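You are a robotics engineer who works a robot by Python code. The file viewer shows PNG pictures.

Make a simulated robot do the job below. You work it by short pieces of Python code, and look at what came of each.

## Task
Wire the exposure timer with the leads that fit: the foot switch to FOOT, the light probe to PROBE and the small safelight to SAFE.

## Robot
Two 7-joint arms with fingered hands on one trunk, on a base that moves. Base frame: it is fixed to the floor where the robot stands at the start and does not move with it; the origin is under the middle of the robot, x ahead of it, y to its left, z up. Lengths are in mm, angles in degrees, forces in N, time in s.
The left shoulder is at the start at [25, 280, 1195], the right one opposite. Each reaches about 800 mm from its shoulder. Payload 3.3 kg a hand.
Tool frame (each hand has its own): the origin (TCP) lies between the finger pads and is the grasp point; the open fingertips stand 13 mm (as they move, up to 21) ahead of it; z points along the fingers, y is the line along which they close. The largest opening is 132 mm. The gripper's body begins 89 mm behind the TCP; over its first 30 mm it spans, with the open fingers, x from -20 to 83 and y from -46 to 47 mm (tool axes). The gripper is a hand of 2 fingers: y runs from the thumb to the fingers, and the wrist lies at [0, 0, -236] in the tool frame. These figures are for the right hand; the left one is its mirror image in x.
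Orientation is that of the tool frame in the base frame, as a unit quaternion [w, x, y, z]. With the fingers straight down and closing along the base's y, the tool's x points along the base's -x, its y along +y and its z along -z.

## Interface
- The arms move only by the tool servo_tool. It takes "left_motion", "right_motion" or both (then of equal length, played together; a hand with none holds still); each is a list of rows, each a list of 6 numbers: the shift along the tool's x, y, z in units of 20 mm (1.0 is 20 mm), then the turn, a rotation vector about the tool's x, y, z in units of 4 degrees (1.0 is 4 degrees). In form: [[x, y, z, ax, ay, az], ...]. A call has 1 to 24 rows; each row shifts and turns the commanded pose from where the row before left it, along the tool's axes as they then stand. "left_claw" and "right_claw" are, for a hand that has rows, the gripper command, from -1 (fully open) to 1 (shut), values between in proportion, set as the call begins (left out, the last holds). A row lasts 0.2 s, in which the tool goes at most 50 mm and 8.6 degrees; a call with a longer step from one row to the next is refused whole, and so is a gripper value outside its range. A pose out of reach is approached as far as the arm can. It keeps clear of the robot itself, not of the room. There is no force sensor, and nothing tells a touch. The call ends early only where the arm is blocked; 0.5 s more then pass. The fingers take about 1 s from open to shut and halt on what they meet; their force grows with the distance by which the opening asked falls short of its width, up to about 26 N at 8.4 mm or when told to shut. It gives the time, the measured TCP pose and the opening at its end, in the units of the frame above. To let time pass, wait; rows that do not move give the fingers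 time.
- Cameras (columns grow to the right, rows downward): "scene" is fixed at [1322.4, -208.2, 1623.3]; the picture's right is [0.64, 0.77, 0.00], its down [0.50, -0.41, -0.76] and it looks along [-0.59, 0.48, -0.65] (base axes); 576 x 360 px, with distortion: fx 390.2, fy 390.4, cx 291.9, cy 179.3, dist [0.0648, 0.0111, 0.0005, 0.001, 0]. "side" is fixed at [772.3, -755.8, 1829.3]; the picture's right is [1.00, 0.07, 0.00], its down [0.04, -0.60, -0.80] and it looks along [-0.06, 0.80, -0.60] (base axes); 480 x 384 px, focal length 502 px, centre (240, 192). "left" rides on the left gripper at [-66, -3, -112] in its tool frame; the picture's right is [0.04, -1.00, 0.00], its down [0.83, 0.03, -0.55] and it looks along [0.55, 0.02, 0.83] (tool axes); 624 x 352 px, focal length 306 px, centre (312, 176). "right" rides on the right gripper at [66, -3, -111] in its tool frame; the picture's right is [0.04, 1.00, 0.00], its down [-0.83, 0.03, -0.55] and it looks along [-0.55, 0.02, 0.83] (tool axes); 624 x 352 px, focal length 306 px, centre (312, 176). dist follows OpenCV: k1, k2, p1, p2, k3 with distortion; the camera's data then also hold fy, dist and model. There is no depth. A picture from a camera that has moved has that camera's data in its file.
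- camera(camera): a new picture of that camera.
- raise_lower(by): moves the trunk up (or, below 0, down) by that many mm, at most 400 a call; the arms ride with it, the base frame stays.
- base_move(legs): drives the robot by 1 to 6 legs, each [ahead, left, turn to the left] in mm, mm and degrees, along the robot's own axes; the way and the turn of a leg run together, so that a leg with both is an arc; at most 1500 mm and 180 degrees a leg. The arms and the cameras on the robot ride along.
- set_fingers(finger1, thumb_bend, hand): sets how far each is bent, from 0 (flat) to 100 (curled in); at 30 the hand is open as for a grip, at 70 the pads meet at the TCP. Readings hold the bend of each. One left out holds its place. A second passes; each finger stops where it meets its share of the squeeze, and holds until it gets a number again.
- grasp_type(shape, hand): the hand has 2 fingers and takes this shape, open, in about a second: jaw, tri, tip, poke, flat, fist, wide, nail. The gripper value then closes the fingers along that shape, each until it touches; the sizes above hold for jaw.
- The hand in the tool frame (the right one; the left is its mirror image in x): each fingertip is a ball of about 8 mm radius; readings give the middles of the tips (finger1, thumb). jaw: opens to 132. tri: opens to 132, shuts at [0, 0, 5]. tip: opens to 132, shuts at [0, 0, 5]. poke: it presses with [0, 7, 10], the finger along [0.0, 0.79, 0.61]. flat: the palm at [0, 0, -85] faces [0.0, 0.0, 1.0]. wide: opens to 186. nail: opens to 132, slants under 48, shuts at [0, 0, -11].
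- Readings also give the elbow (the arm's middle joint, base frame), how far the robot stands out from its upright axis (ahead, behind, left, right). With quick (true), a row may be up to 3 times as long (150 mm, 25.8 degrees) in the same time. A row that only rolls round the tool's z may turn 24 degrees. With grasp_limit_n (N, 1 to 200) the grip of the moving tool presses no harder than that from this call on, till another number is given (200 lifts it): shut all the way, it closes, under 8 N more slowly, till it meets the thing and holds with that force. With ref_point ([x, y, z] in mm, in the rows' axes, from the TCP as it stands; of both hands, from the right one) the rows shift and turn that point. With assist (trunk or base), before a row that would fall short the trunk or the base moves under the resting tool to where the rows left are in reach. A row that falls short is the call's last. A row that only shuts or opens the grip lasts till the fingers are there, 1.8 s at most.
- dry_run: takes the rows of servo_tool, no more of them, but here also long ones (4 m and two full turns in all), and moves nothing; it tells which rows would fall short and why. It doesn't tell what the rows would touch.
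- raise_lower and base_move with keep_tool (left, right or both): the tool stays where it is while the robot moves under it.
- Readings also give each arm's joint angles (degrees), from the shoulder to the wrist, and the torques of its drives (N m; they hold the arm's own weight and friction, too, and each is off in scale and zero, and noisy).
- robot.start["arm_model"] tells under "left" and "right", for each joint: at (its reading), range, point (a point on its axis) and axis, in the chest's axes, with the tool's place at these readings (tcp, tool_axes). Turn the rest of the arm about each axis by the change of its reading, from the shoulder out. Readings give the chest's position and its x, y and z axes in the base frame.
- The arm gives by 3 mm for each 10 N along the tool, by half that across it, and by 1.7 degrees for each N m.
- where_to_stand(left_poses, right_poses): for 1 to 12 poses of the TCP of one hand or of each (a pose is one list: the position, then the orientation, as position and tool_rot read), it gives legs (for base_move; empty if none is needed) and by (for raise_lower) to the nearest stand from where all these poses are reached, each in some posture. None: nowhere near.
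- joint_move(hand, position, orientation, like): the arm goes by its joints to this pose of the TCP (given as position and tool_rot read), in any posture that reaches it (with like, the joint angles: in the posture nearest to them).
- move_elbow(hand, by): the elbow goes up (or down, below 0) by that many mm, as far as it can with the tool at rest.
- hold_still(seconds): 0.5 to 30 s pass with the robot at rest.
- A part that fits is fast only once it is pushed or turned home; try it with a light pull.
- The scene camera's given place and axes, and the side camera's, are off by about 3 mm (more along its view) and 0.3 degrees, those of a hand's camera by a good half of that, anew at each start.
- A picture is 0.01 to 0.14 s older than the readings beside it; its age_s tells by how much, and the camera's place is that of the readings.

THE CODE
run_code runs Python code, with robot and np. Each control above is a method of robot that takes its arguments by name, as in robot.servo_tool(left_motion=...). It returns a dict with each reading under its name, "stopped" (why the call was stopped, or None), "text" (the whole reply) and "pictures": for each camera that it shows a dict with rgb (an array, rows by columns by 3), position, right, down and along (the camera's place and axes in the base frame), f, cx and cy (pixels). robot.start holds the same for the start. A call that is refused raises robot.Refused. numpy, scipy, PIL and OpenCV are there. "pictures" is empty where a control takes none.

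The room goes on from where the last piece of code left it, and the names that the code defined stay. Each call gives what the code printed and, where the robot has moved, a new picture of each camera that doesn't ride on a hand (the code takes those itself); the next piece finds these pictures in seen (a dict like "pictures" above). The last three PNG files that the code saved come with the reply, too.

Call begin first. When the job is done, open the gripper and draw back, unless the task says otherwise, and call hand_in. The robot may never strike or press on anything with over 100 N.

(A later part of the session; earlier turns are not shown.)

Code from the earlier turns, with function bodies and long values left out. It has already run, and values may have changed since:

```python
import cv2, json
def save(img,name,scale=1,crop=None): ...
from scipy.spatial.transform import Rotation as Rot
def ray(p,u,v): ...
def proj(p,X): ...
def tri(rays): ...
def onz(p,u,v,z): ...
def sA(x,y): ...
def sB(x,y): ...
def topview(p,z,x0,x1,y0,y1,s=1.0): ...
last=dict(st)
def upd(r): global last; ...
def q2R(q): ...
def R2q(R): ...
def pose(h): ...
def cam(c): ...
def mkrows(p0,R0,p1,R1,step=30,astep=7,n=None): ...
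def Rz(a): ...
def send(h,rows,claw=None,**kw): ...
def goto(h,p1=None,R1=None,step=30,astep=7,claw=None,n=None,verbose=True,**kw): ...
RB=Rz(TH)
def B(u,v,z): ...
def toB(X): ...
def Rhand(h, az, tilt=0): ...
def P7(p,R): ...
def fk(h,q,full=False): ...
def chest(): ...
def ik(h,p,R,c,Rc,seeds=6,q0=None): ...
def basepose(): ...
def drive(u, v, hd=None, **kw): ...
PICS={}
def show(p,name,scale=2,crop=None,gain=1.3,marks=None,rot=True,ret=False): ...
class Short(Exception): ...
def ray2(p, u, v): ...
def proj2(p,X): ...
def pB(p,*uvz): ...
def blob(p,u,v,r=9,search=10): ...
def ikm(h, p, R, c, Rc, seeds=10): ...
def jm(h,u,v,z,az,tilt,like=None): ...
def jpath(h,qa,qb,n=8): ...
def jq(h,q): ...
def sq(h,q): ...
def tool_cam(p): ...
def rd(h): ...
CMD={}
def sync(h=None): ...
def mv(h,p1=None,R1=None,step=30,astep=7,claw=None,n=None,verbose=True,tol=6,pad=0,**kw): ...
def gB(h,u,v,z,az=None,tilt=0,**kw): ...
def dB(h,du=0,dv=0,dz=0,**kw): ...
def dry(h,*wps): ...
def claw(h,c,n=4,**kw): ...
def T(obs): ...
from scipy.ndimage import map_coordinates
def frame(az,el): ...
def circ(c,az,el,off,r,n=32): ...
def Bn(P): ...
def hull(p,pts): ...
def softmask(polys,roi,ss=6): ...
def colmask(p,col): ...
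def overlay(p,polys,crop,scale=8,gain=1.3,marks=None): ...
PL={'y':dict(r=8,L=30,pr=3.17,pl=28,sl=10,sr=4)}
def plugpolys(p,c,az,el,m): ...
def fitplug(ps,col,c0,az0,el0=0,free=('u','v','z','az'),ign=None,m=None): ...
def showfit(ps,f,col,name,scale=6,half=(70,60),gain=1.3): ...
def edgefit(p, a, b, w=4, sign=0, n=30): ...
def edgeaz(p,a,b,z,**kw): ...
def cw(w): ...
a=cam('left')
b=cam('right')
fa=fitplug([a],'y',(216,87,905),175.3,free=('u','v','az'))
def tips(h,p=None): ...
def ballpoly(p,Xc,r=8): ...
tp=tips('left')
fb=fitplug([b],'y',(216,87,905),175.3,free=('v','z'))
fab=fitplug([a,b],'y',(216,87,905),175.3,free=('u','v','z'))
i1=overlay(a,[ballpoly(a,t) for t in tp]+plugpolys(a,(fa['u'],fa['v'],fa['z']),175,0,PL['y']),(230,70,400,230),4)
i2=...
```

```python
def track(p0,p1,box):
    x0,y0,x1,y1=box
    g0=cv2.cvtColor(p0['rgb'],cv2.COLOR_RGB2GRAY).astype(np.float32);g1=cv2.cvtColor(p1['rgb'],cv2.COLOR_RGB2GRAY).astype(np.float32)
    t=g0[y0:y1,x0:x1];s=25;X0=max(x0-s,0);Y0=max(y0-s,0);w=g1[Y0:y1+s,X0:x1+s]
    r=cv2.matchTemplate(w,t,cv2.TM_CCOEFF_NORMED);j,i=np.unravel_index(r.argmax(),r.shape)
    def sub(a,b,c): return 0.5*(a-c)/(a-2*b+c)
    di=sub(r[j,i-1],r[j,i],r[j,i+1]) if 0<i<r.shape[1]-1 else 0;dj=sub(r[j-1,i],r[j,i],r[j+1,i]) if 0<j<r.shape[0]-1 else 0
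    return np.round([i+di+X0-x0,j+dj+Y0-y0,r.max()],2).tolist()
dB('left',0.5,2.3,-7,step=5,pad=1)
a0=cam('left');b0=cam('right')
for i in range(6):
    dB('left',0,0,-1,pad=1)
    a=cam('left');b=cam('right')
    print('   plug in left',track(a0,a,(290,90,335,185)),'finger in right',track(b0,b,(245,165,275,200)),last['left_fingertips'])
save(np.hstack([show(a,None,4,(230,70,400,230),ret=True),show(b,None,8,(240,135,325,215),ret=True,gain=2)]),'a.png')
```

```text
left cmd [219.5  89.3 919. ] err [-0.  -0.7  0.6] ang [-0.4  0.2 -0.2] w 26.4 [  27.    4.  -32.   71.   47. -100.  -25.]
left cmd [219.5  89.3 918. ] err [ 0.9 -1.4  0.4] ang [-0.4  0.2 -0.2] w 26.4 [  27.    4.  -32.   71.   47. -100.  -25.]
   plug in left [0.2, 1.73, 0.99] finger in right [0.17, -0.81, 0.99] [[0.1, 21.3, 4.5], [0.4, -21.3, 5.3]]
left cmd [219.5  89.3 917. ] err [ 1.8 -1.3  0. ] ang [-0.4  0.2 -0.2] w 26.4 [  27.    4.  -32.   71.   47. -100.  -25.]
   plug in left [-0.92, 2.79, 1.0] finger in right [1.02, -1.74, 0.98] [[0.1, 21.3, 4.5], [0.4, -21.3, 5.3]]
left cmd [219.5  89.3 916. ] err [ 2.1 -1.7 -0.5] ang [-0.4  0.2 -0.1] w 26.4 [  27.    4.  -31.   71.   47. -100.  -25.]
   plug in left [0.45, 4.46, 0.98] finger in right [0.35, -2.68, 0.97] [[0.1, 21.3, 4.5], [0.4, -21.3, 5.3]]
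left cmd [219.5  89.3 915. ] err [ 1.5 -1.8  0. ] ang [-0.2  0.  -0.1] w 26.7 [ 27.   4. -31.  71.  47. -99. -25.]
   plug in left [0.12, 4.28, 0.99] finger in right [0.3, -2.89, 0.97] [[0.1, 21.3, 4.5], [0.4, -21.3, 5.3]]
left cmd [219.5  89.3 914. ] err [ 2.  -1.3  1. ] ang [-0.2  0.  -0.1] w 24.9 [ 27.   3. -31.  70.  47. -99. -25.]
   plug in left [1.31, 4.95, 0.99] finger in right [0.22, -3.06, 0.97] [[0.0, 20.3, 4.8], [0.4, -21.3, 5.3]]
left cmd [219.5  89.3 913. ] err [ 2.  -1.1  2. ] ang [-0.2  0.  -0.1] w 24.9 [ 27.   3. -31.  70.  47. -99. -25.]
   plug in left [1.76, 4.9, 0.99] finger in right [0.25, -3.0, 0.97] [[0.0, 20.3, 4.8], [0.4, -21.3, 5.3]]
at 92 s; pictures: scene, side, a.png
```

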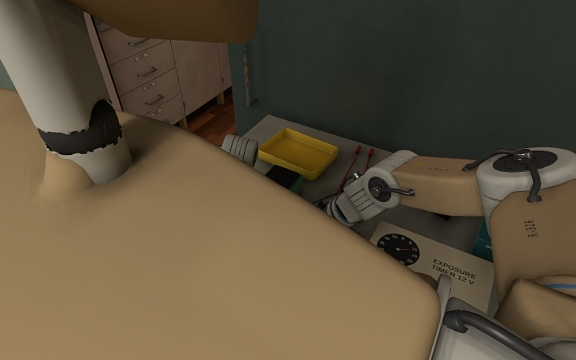

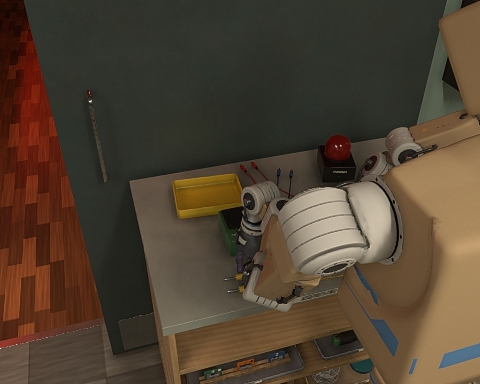

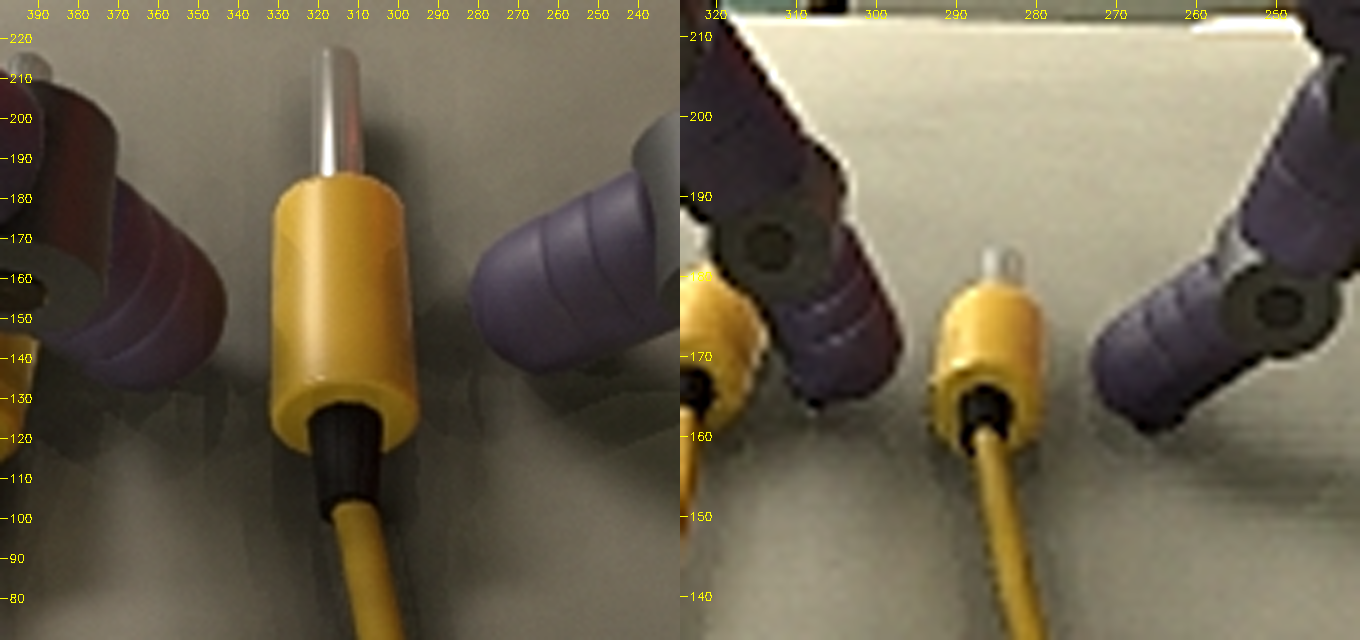

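```python
dB('left',0,0,3.5,pad=0)
dB('left',1.5,-0.4,0,pad=0)
dB('left',0,0,-1,pad=1)
claw('left',1,n=3,grasp_limit_n=10)
a1=cam('left');b1=cam('right')
claw('left',1,n=3,grasp_limit_n=200)
dB('left',0,0,24,step=8,pad=2)
print(last['left_fingertips'])
a=cam('left');b=cam('right')
save(np.vstack([np.hstack([show(a1,None,4,(230,90,400,230),ret=True),show(b1,None,8,(240,135,325,205),ret=True,gain=2)]),np.hstack([show(a,None,4,(230,90,400,230),ret=True),show(b,None,8,(240,150,325,220),ret=True,gain=2)])]),'a.png')
```

```text
left cmd [219.5  89.3 916.5] err [ 0.3 -0.6 -0.2] ang [-0.2  0.  -0.1] w 27.3 [  27.    4.  -31.   71.   47. -100.  -25.]
left cmd [221.   88.9 916.5] err [ 0.2  0.7 -0.1] ang [-0.2  0.  -0.1] w 27.3 [  27.    4.  -32.   71.   47. -100.  -25.]
left cmd [221.   88.9 915.5] err [ 0.6 -0.8 -0.6] ang [-0.2  0.  -0.1] w 26.7 [ 27.   3. -31.  71.  47. -99. -25.]
left w 10.9 [[0.2, 13.2, 5.1], [-0.8, -13.0, 4.4]] [67.0, 67.0]
left w 10.6 [[0.1, 11.5, 3.4], [0.3, -10.3, 4.4]] [68.0, 67.0]
left cmd [221.   88.9 939.5] err [ 0.2 -1.1 -0.1] ang [-0.4  0.2 -0.1] w 10.6 [  28.    7.  -35.   76.   48. -106.  -23.]
[[0.1, 11.5, 3.4], [0.3, -10.3, 4.4]]
at 97 s; pictures: scene, side, a.png
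```

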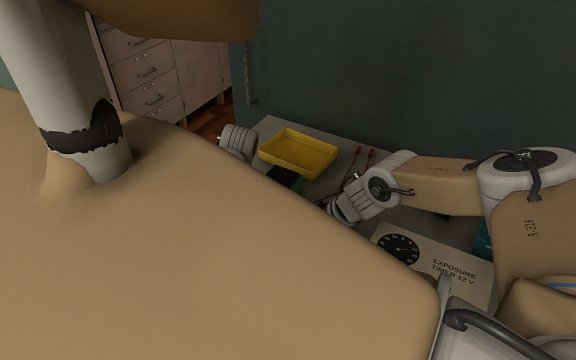

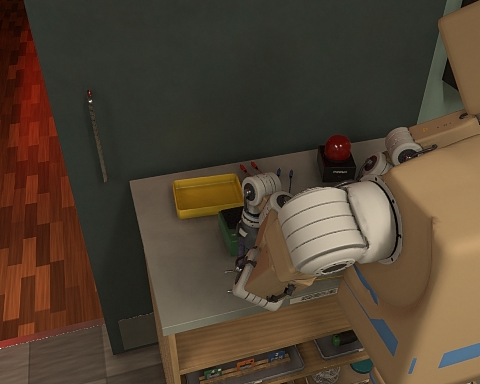

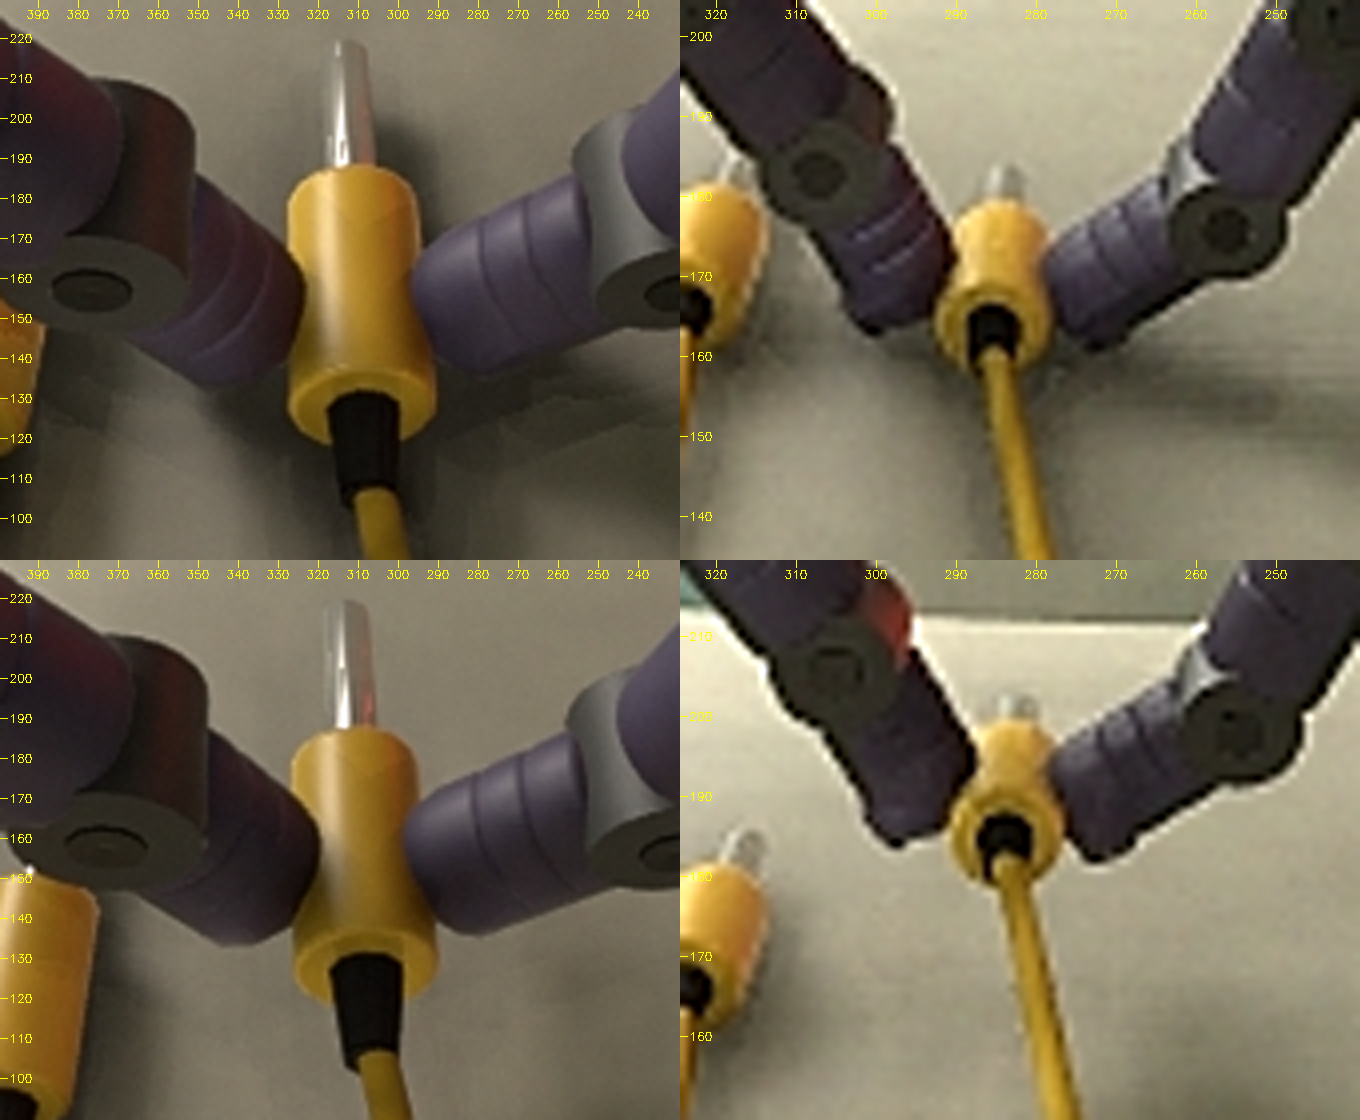

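```python
HELD=a
gB('left',230,88,965,175.3,10,step=10)
gB('left',258,92,965,89.5,10,step=10,astep=5)
gB('left',258.5,100,938.5,89.5,10,step=8,pad=2)
a=cam('left');b=cam('right')
save(np.vstack([show(a,None,2,ret=True,gain=1.1),show(b,None,2,ret=True)]),'a.png')
```

```text
left cmd [230.  88. 965.] err [ 0.9 -0.3  0. ] ang [-0.3  0.1 -0.1] w 10.5 [  31.    9.  -40.   80.   48. -112.  -19.]
left cmd [258.  92. 965.] err [-0.3 -1.   0.7] ang [-0.2  0.1 -0.2] w 10.7 [  17.    1.  -16.   95.   14. -102.  -88.]
left cmd [258.5 100.  938.5] err [ 0.8 -2.   0.4] ang [-0.1  0.2  0.2] w 10.7 [ 17.  -0. -15.  89.  14. -96. -89.]
at 103 s; pictures: scene, side, a.png
```

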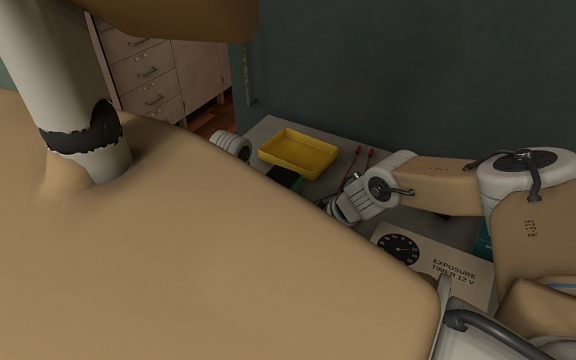

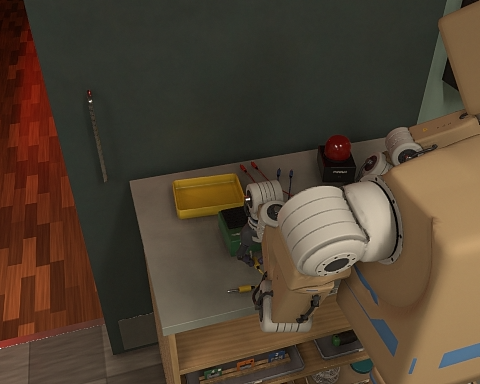

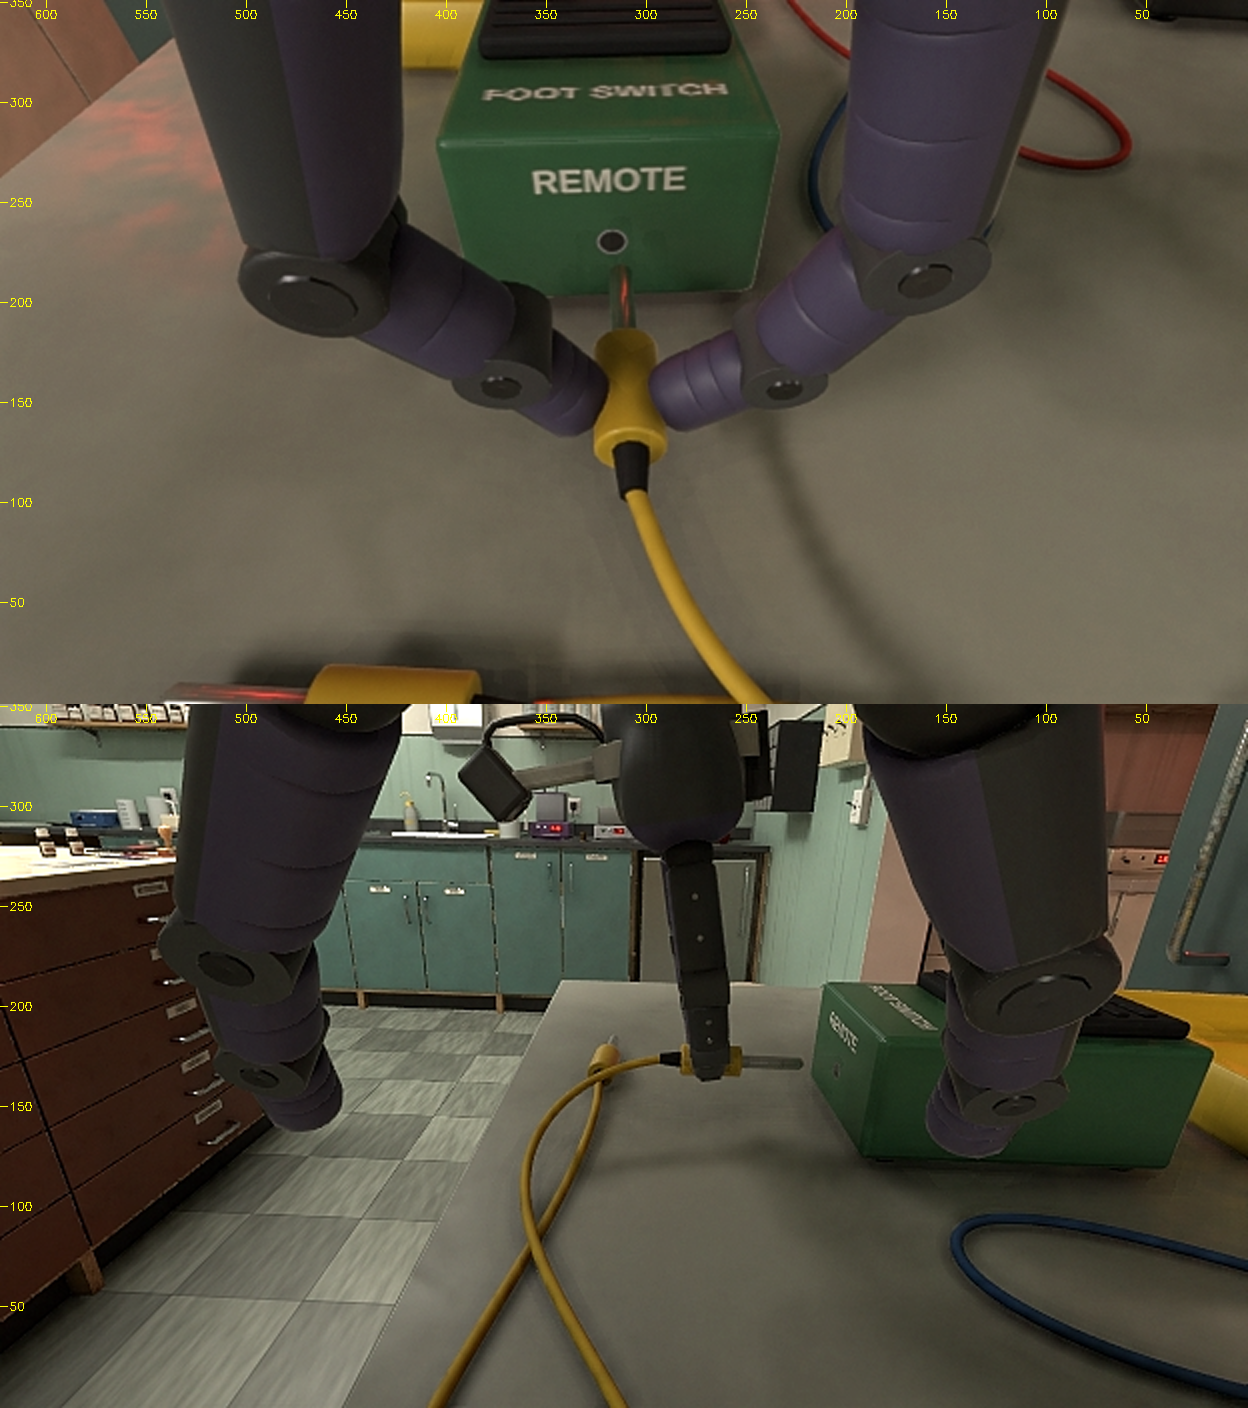

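```python
gB('right',365,70,965,168,35,pad=1)
dB('left',-2,8,0,pad=2)
a=cam('left');b=cam('right')
SK=np.array([258.1,161.3,927.6])
def ringfit(p,Sb,az,r0=3.9,search=6):
    # centre of a socket: correlate a dark disc with a light ring, in pixels
    uv=pB(p,*Sb);g=p['rgb'].astype(np.float32).mean(2)
    hw=int(np.ceil(p['f']*(r0+3)/((B(*Sb)-p['position'])@p['along'])))
    x0,y0=int(round(uv[0]))-hw,int(round(uv[1]))-hw;roi=(x0,y0,x0+2*hw+1,y0+2*hw+1)
    i=softmask([hull(p,circ(Sb,az,0,0,r0))],roi);o=softmask([hull(p,circ(Sb,az,0,0,r0+0.9))],roi)
    t=cv2.GaussianBlur((RINGV[0]*(o-i)-RINGV[1]*i).astype(np.float32),(0,0),0.6)
    w=g[y0-search:roi[3]+search,x0-search:roi[2]+search]
    r=cv2.matchTemplate(w,t,cv2.TM_CCOEFF_NORMED);rr=cv2.resize(r,None,fx=10,fy=10,interpolation=cv2.INTER_CUBIC)
    j,i=np.unravel_index(rr.argmax(),rr.shape)
    return uv+[(i+.5)/10-.5-search,(j+.5)/10-.5-search],float(rr.max())
RINGV=[1,1]
def pin(p,Sb,uv):
    # copy of the camera, shifted so that Sb falls on pixel uv
    q=dict(p);o,d=ray2(p,*uv);X=B(*Sb);q['position']=p['position']+(X-(o+d*((X-o)@d)));return q
def fingermask(p,dark=40):
    im=cv2.GaussianBlur(p['rgb'].astype(np.float32),(0,0),0.7);m=((im[...,2]>im[...,1]+2)|(im.max(2)<dark)).astype(np.uint8)
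    return cv2.dilate(m,np.ones((3,3),np.uint8)).astype(np.float32)
ua,sa=ringfit(a,SK,89.5);ub,sb=ringfit(b,SK,89.5);print(ua,sa,ub,sb)
A=pin(a,SK,ua);Bq=pin(b,SK,ub)
f=fitplug([A,Bq],'y',(258,109,928),89.5,0,free=('u','v','z','az','el'),ign=[fingermask(a),fingermask(b)]);print(f)
def tipof(f,col): return np.array([f['u'],f['v'],f['z']])+frame(f['az'],f['el'])[0]*(PL[col]['L']/2+PL[col]['pl'])
print('tip-socket',tipof(f,'y')-SK)
def showins(A,Bq,f,col,Sb,saz,name,r0=3.9,sc=(6,9),gain=(1.6,2.5),raw=True):
    c=[f['u'],f['v'],f['z']];rows=[]
    for p,s,g in zip((A,Bq),sc,gain):
        if p is None: continue
        uv=(pB(p,*Sb)+pB(p,*(np.array(c)-frame(f['az'],f['el'])[0]*PL[col]['L']/2)))/2
        w,h=(340//s,700//s) if p is A else (1020//s,348//s)
        cr=[int(uv[0]-w/2),int(uv[1]-h/2)];cr+=[cr[0]+w,cr[1]+h]
        po=plugpolys(p,c,f['az'],f['el'],PL[col])+[proj2(p,Bn(circ(Sb,saz,0,0,r0)))]
        rows.append([overlay(p,po,cr,s,g),overlay(p,[],cr,s,g)])
    def padto(im,h): return np.pad(im,((0,max(0,h-im.shape[0])),(0,0),(0,0)))[:h]
    out=[padto(np.hstack(rows[0]),700)]
    if len(rows)>1: out.append(padto(np.vstack(rows[1]),700))
    save(np.hstack(out),name)
showins(A,Bq,f,'y',SK,89.5,'a.png',sc=(5,8))
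```

```text
right cmd [365.  70. 965.] err [ 0.5 -0.1 -0.7] ang [-0.3 -0.1 -0.1] w 131.9 [  74.   -7. -114.   62.  -28.    0.   -8.]
left cmd [256.5 108.  938.5] err [ 1.1 -1.2 -0.3] ang [-0.2  0.2  0.1] w 10.7 [ 18.  -1. -14.  87.  13. -95. -90.]
[313.2 220.3] 0.6508181095123291 [225.6 176.5] 0.18504014611244202
{'u': 257.32, 'v': 109.12, 'z': 931.23, 'az': 89.4, 'el': -1.58, 'r': 7.55, 'L': 28.0}
tip-socket [-0.3 -8.2  2.4]
at 105 s; pictures: scene, side, a.png
```

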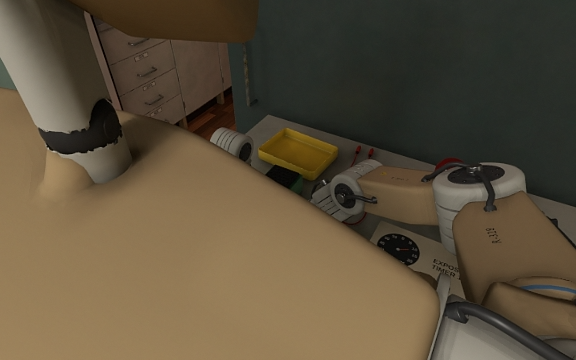

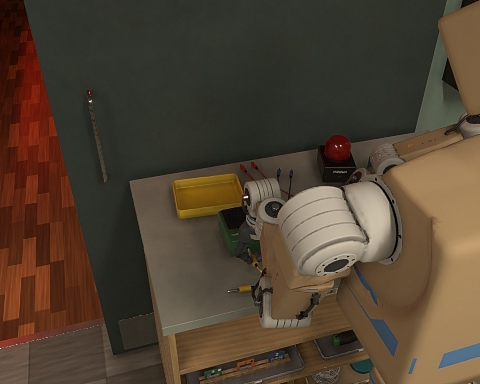

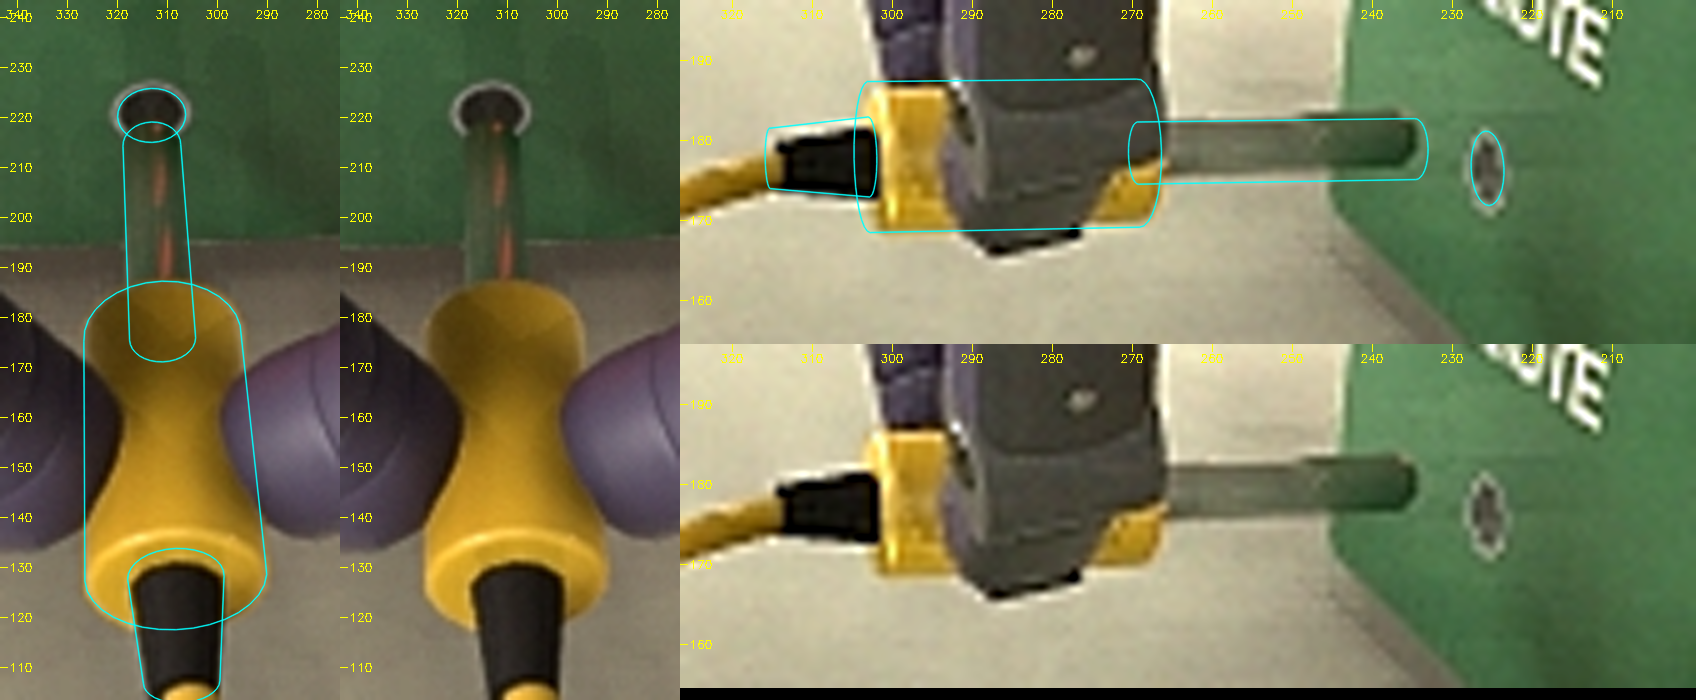

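```python
dB('left',0.3,-1,-3.1,pad=2)
def meas(h,col,Sb,saz,f0,r0=3.9,free=('u','v','z','az','el'),sc=(5,8),gain=(1.6,2.5),uvs=(None,None),other=True):
    global a,b,A,Bq
    oh='left' if h=='right' else 'right'
    a=cam(h);ua,sa=ringfit(a,Sb,saz,r0) if uvs[0] is None else (uvs[0],0);A=pin(a,Sb,ua)
    ps=[A];ig=[fingermask(a)];Bq=None
    if other:
        b=cam(oh);ub,sb=ringfit(b,Sb,saz,r0) if uvs[1] is None else (uvs[1],0);Bq=pin(b,Sb,ub);ps.append(Bq);ig.append(fingermask(b))
        print('socket px other',np.round(ub,2).tolist(),round(sb,2))
    print('socket px own',np.round(ua,2).tolist(),round(sa,2))
    f=fitplug(ps,col,(f0['u'],f0['v'],f0['z']),f0['az'],f0['el'],free=free,ign=ig);print(f)
    d,s,w=frame(saz,0);e=tipof(f,col)-Sb;print('tip-socket: along %.2f left %.2f up %.2f'%(e@d,e@s,e@w))
    showins(A,Bq,f,col,Sb,saz,'a.png',r0,sc,gain);return f
f=meas('left','y',SK,89.5,dict(f,z=928,el=-0.3),free=('u','v','z','az'))
```

```text
left cmd [256.8 107.  935.4] err [ 1.7 -2.1  1.2] ang [-0.2  0.2  0.1] w 10.7 [ 18.  -1. -14.  86.  13. -94. -90.]
socket px other [225.94, 176.06] 0.34
socket px own [313.55, 226.88] 0.66
{'u': 257.49, 'v': 108.16, 'z': 927.38, 'az': 89.41, 'el': -0.3, 'r': 7.55, 'L': 28.0}
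tip-socket: along -9.14 left 0.08 up -0.45
at 106 s; pictures: scene, side, a.png
```

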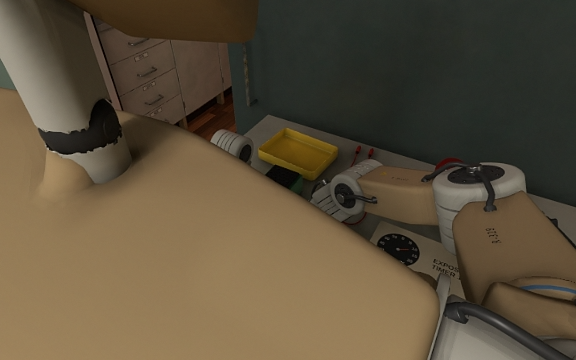

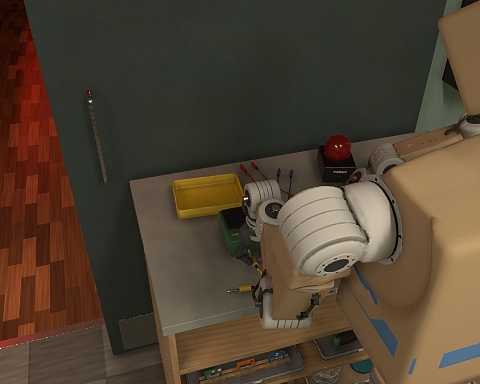

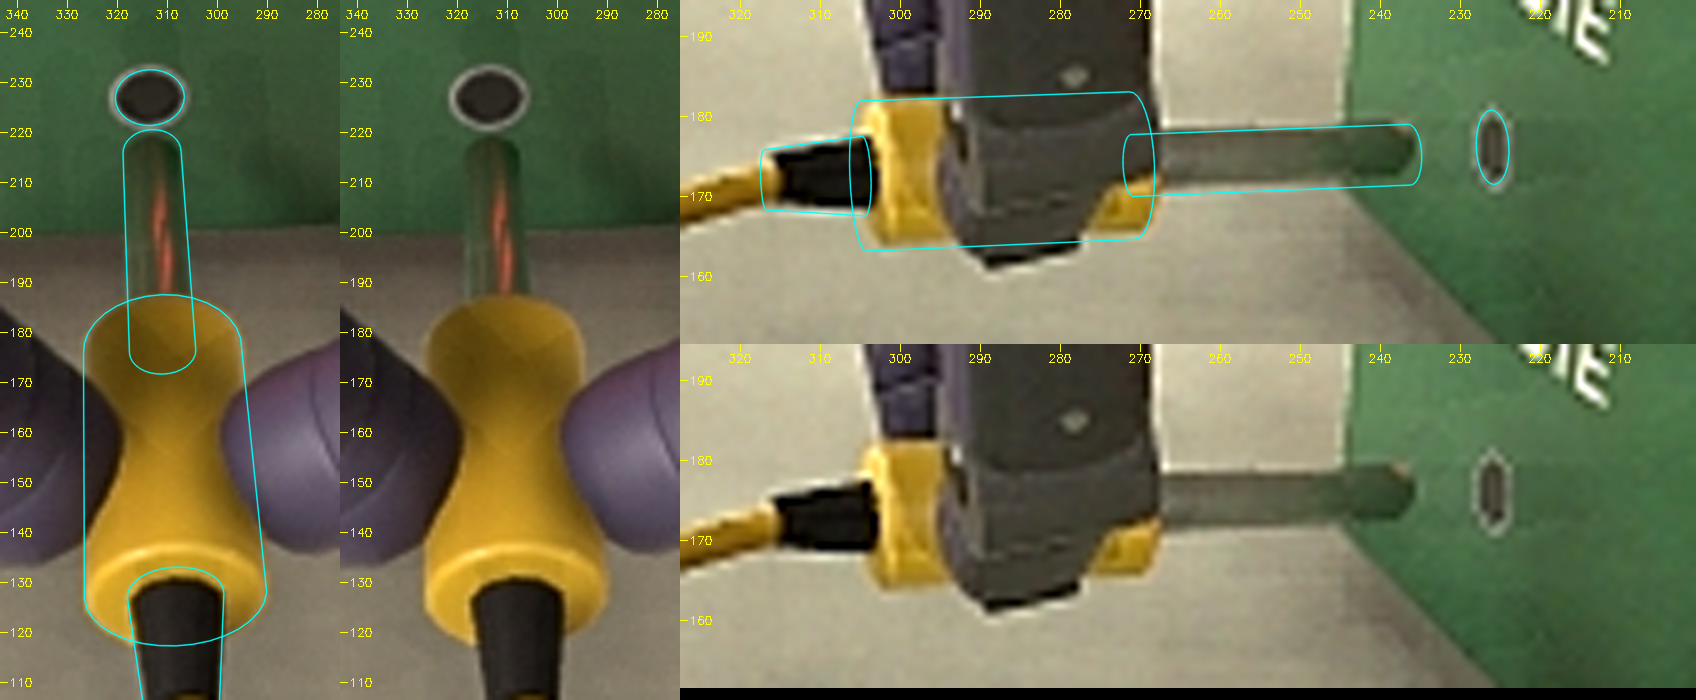

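```python
def push(h,az,d,step=2,pad=1,**kw):
    v=frame(az,0)[0]*d;return dB(h,*v,step=step,pad=pad,**kw)
b0=b;a0=a
push('left',89.5,8)
a1=cam('left');b1=cam('right')
push('left',89.5,6,step=1.5)
a=cam('left');b=cam('right')
print('switch moved',track(b0,b,(190,185,225,215)),'plug in hand',track(a0,a,(295,110,325,145)))
def pair(a,b,ca,cb,sa=5,sb=6,ga=1.6,gb=2.2):
    i1=show(a,None,sa,ca,gain=ga,ret=True);i2=show(b,None,sb,cb,gain=gb,ret=True);h=max(i1.shape[0],i2.shape[0])
    return np.hstack([np.pad(i,((0,h-i.shape[0]),(0,0),(0,0))) for i in(i1,i2)])
save(np.vstack([pair(a1,b1,(270,165,355,245),(190,150,320,215)),pair(a,b,(270,165,355,245),(190,150,320,215))]),'a.png')
```

```text
left cmd [256.9 115.  935.4] err [ 0.9 -1.3 -0.7] ang [-0.2  0.2  0.1] w 10.7 [ 19.  -1. -13.  84.  13. -94. -90.]
left cmd [256.9 121.  935.4] err [-0.3 -1.2 -0.7] ang [-0.2  0.2  0.1] w 10.7 [ 21.  -2. -13.  82.  12. -93. -90.]
switch moved [0.04, 0.01, 0.95] plug in hand [0.5, -0.09, 0.98]
at 108 s; pictures: scene, side, a.png
```

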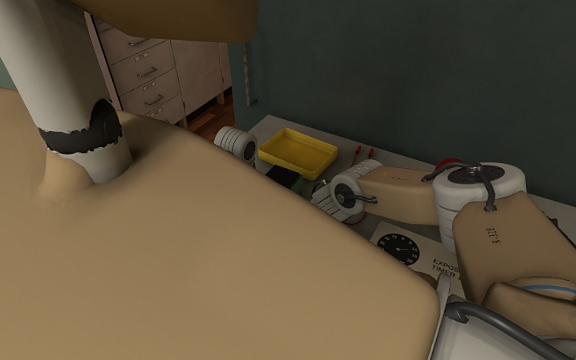

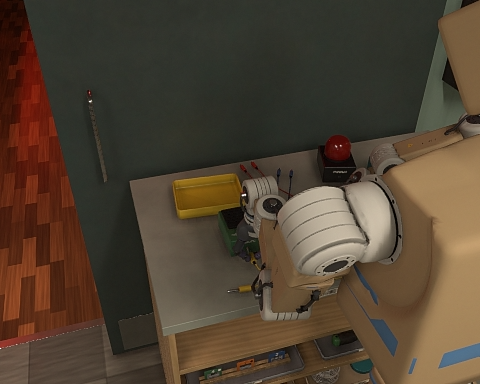

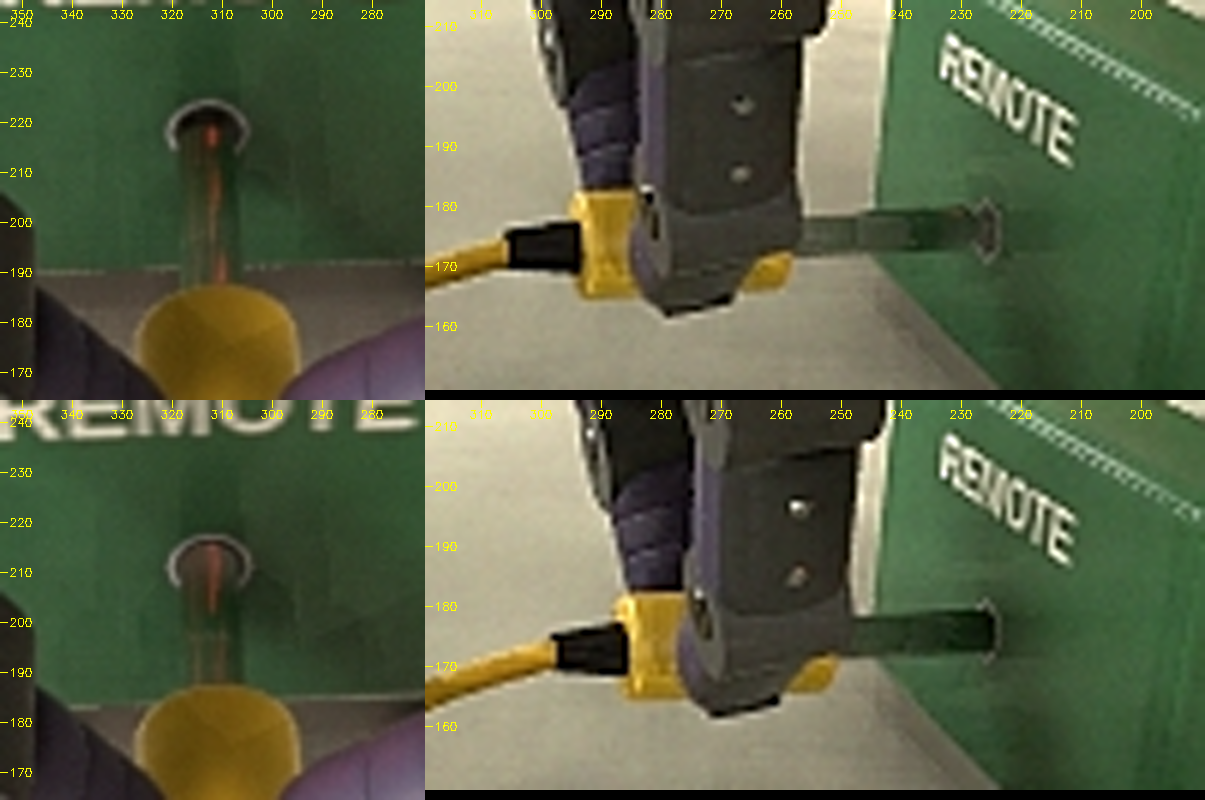

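```python
bprev=b;cx=278
for i in range(5):
    push('left',89.5,4,step=2,verbose=False)
    a=cam('left');b=cam('right')
    sw=track(b0,b,(170,185,215,215));ph=track(a0,a,(295,110,325,145));pg=track(bprev,b,(int(cx-4),165,int(cx+24),183));cx+=pg[0];bprev=b
    print(toB(CMD['left'][0]),toB(pose('left')[0]),'switch',sw,'in hand',ph,'plug step',pg)
    if abs(sw[0])>1.5 or abs(ph[1])>2: break
save(pair(a,b,(260,100,365,240),(160,140,300,230)),'a.png')
```

```text
[257.  125.  935.4] [257.8 124.7 934.9] switch [-0.02, 0.01, 0.95] in hand [0.39, -0.03, 0.99] plug step [-5.0, 0.84, 0.96]
[257.  129.  935.4] [257.2 127.6 934.2] switch [-0.02, 0.0, 0.94] in hand [0.85, -0.45, 0.99] plug step [-2.75, 0.13, 0.95]
[257.  133.  935.4] [257.1 131.2 935. ] switch [-0.07, 0.01, 0.91] in hand [0.85, -0.31, 0.99] plug step [-5.05, 0.57, 0.91]
[257.1 137.  935.4] [256.9 133.9 935.4] switch [0.12, -0.04, 0.88] in hand [0.62, -0.8, 0.99] plug step [-3.83, -0.11, 0.97]
[257.1 141.  935.4] [257.  136.5 935. ] switch [-0.04, 0.0, 0.88] in hand [0.57, -1.47, 0.98] plug step [-1.97, -0.86, 0.97]
at 113 s; pictures: scene, side, a.png
```

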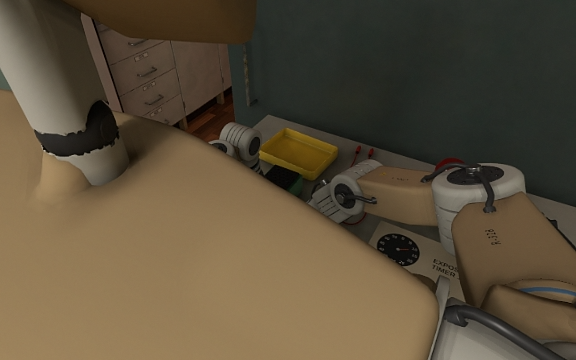

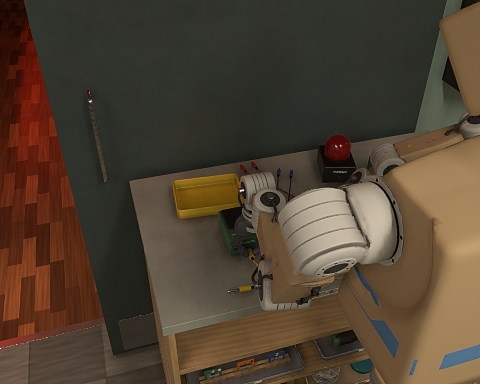

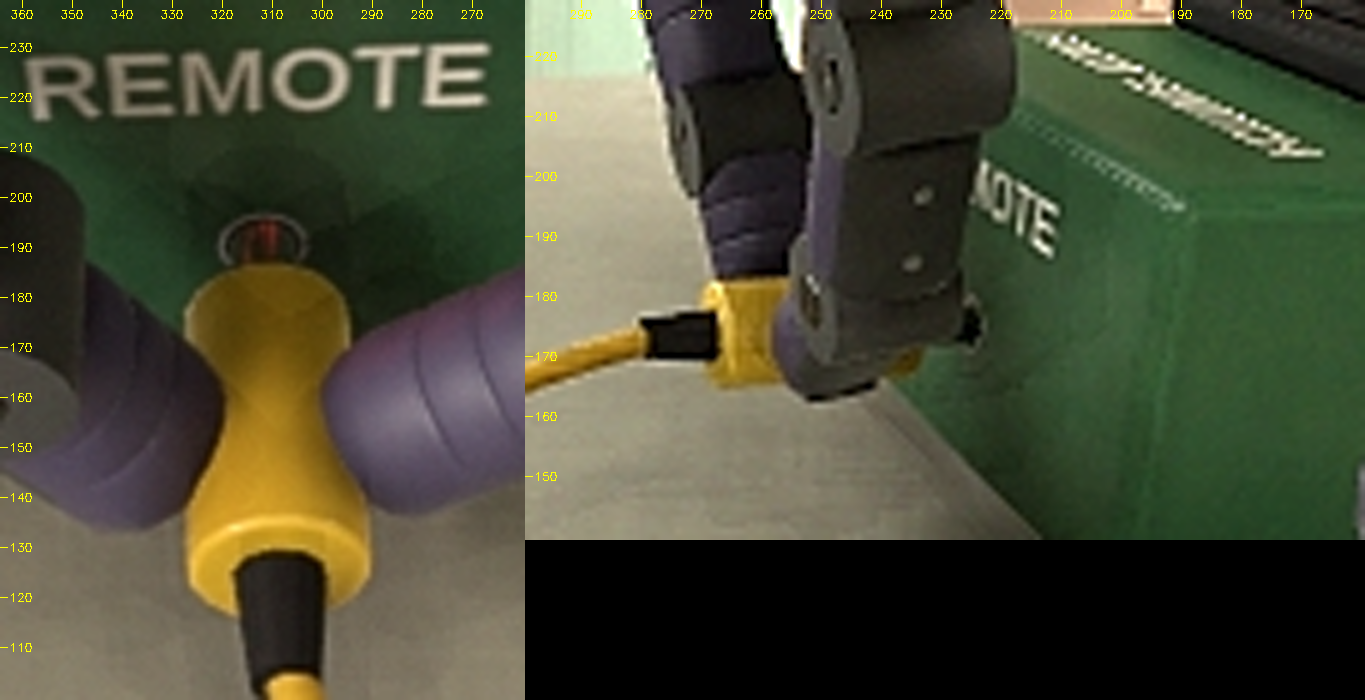

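```python
def jac(h):
    c,Rc=chest();q=np.array(last[h+'_joint angles']);p0,R0=fk(h,q);J=[]
    for i in range(7):
        qq=q.copy();qq[i]+=0.1;p,R=fk(h,qq);J.append((Rc@(p-p0))@RB/1000/np.radians(0.1))
    return np.array(J)
def force(h,t0): 
    return np.linalg.lstsq(jac(h),np.array(last[h+'_joint torques'])-t0,rcond=None)[0]
tq0=np.array(last['left_joint torques']);print(tq0)
for i in range(3):
    push('left',89.5,2,step=1,verbose=False,tol=12)
    a=cam('left');b=cam('right')
    sw=track(b0,b,(165,185,205,215));ph=track(a0,a,(295,110,325,145));pg=track(bprev,b,(int(cx-4),165,int(cx+24),183));cx+=pg[0];bprev=b
    print(toB(CMD['left'][0]),toB(pose('left')[0]),np.degrees(Rot.from_matrix(pose('left')[1]@CMD['left'][1].T).as_rotvec())@RB,'switch',sw,'in hand',ph,'plug step',pg,'dF',force('left',tq0))
    if abs(sw[0])>1.5 or abs(ph[1])>4: break
save(pair(a,b,(260,100,365,240),(160,140,300,230)),'a.png')
```

```text
[16.  -1.9 -0.6  7.4 -0.1  2.4 -0.2]
[257.1 143.  935.4] [258.1 140.1 934.9] [-0.4  0.2 -0. ] switch [-0.18, 0.03, 0.94] in hand [0.68, -1.22, 0.99] plug step [-4.04, 0.3, 0.93] dF [-1.2 -4.4  2.3]
[257.1 145.  935.4] [257.9 142.3 934.1] [-0.5  0.3 -0. ] switch [0.14, -0.02, 0.92] in hand [0.7, -1.24, 0.98] plug step [-2.76, 0.28, 0.93] dF [ 0.5 -0.9 -0.4]
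[257.1 147.  935.4] [257.5 144.6 934.8] [-0.5  0.3 -0. ] switch [0.02, -0.0, 0.95] in hand [0.75, -1.23, 0.98] plug step [-1.13, 0.19, 0.95] dF [-0.3 -0.5 -0.4]
at 115 s; pictures: scene, side, a.png
```

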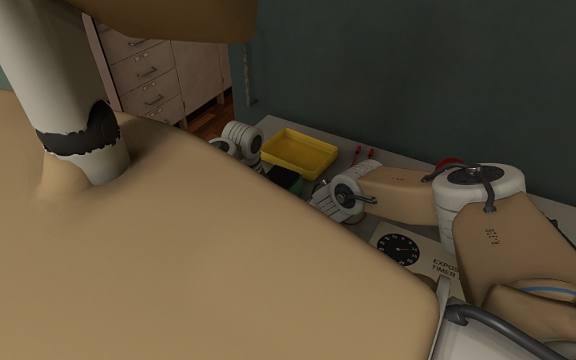

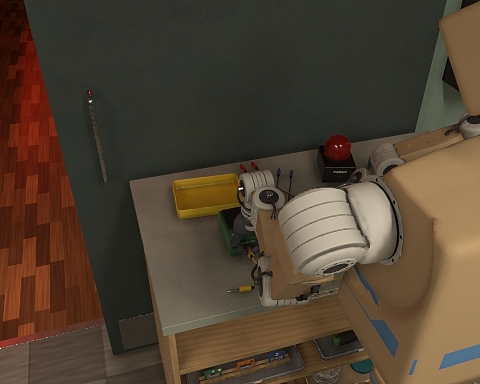

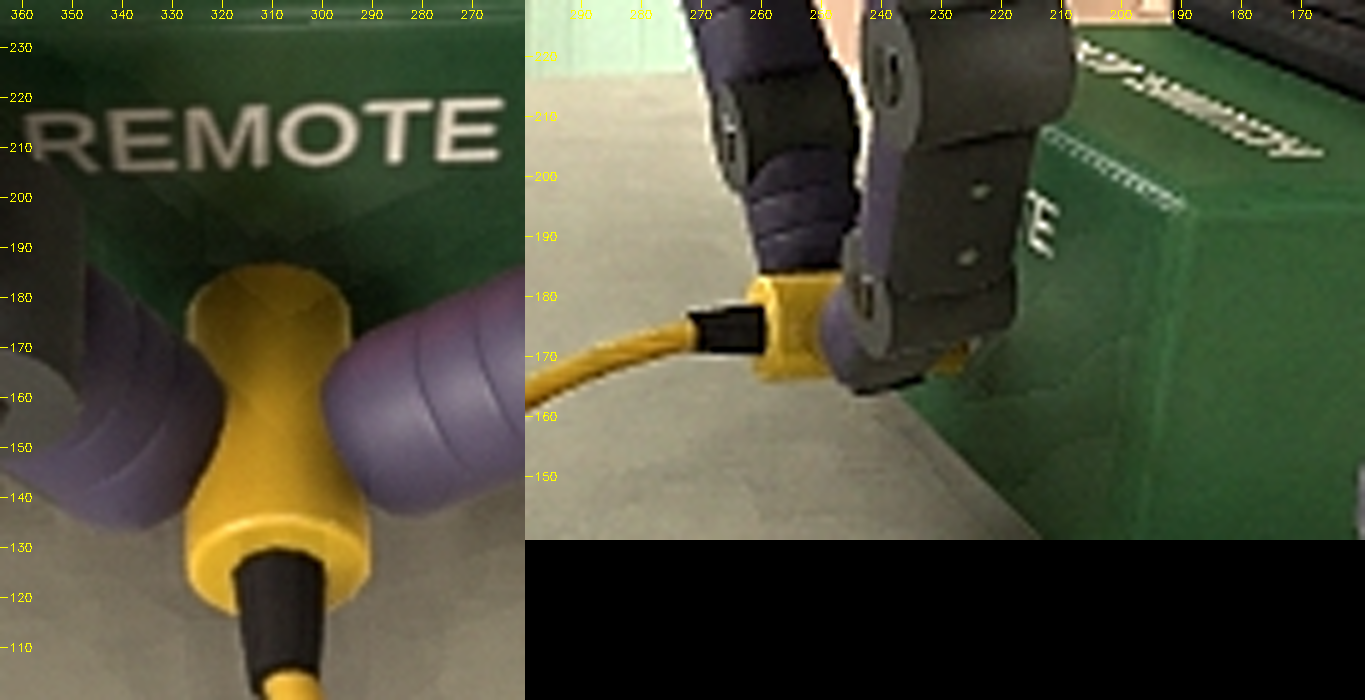

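```python
for i in range(4):
    push('left',89.5,1.5,step=1,verbose=False,tol=12)
    a=cam('left');b=cam('right')
    sw=track(b0,b,(165,185,200,215));ph=track(a0,a,(295,110,325,145));pg=track(bprev,b,(int(cx+2),165,int(cx+24),183));cx+=pg[0];bprev=b
    F=force('left',tq0)
    print(toB(CMD['left'][0]),toB(pose('left')[0]),'switch',sw,'in hand',ph,'plug step',pg,'dF',F)
    if abs(sw[0])>1.5 or abs(ph[1])>4 or F[1]>10: break
save(pair(a,b,(260,100,365,240),(160,140,300,230)),'a.png')
```

```text
[257.2 148.5 935.4] [257.1 145.8 935.7] switch [0.12, -0.01, 0.93] in hand [0.76, -1.29, 0.98] plug step [-1.94, 0.2, 0.96] dF [-1.1 -2.6  2.2]
[257.2 150.  935.4] [258.3 147.  934.5] switch [-0.03, 0.01, 0.95] in hand [0.54, -1.39, 0.97] plug step [-1.83, -0.42, 0.91] dF [-0.6 -0.6  0.3]
[257.2 151.5 935.4] [258.4 147.2 934.4] switch [0.21, -0.04, 0.86] in hand [0.57, -1.9, 0.98] plug step [-0.29, -0.22, 0.93] dF [-0.2  2.6 -0.3]
[257.2 153.  935.4] [258.3 147.4 934.4] switch [0.17, -0.04, 0.87] in hand [0.39, -2.5, 0.97] plug step [-0.03, 0.02, 0.99] dF [-0.5  5.   0.5]
at 118 s; pictures: scene, side, a.png
```

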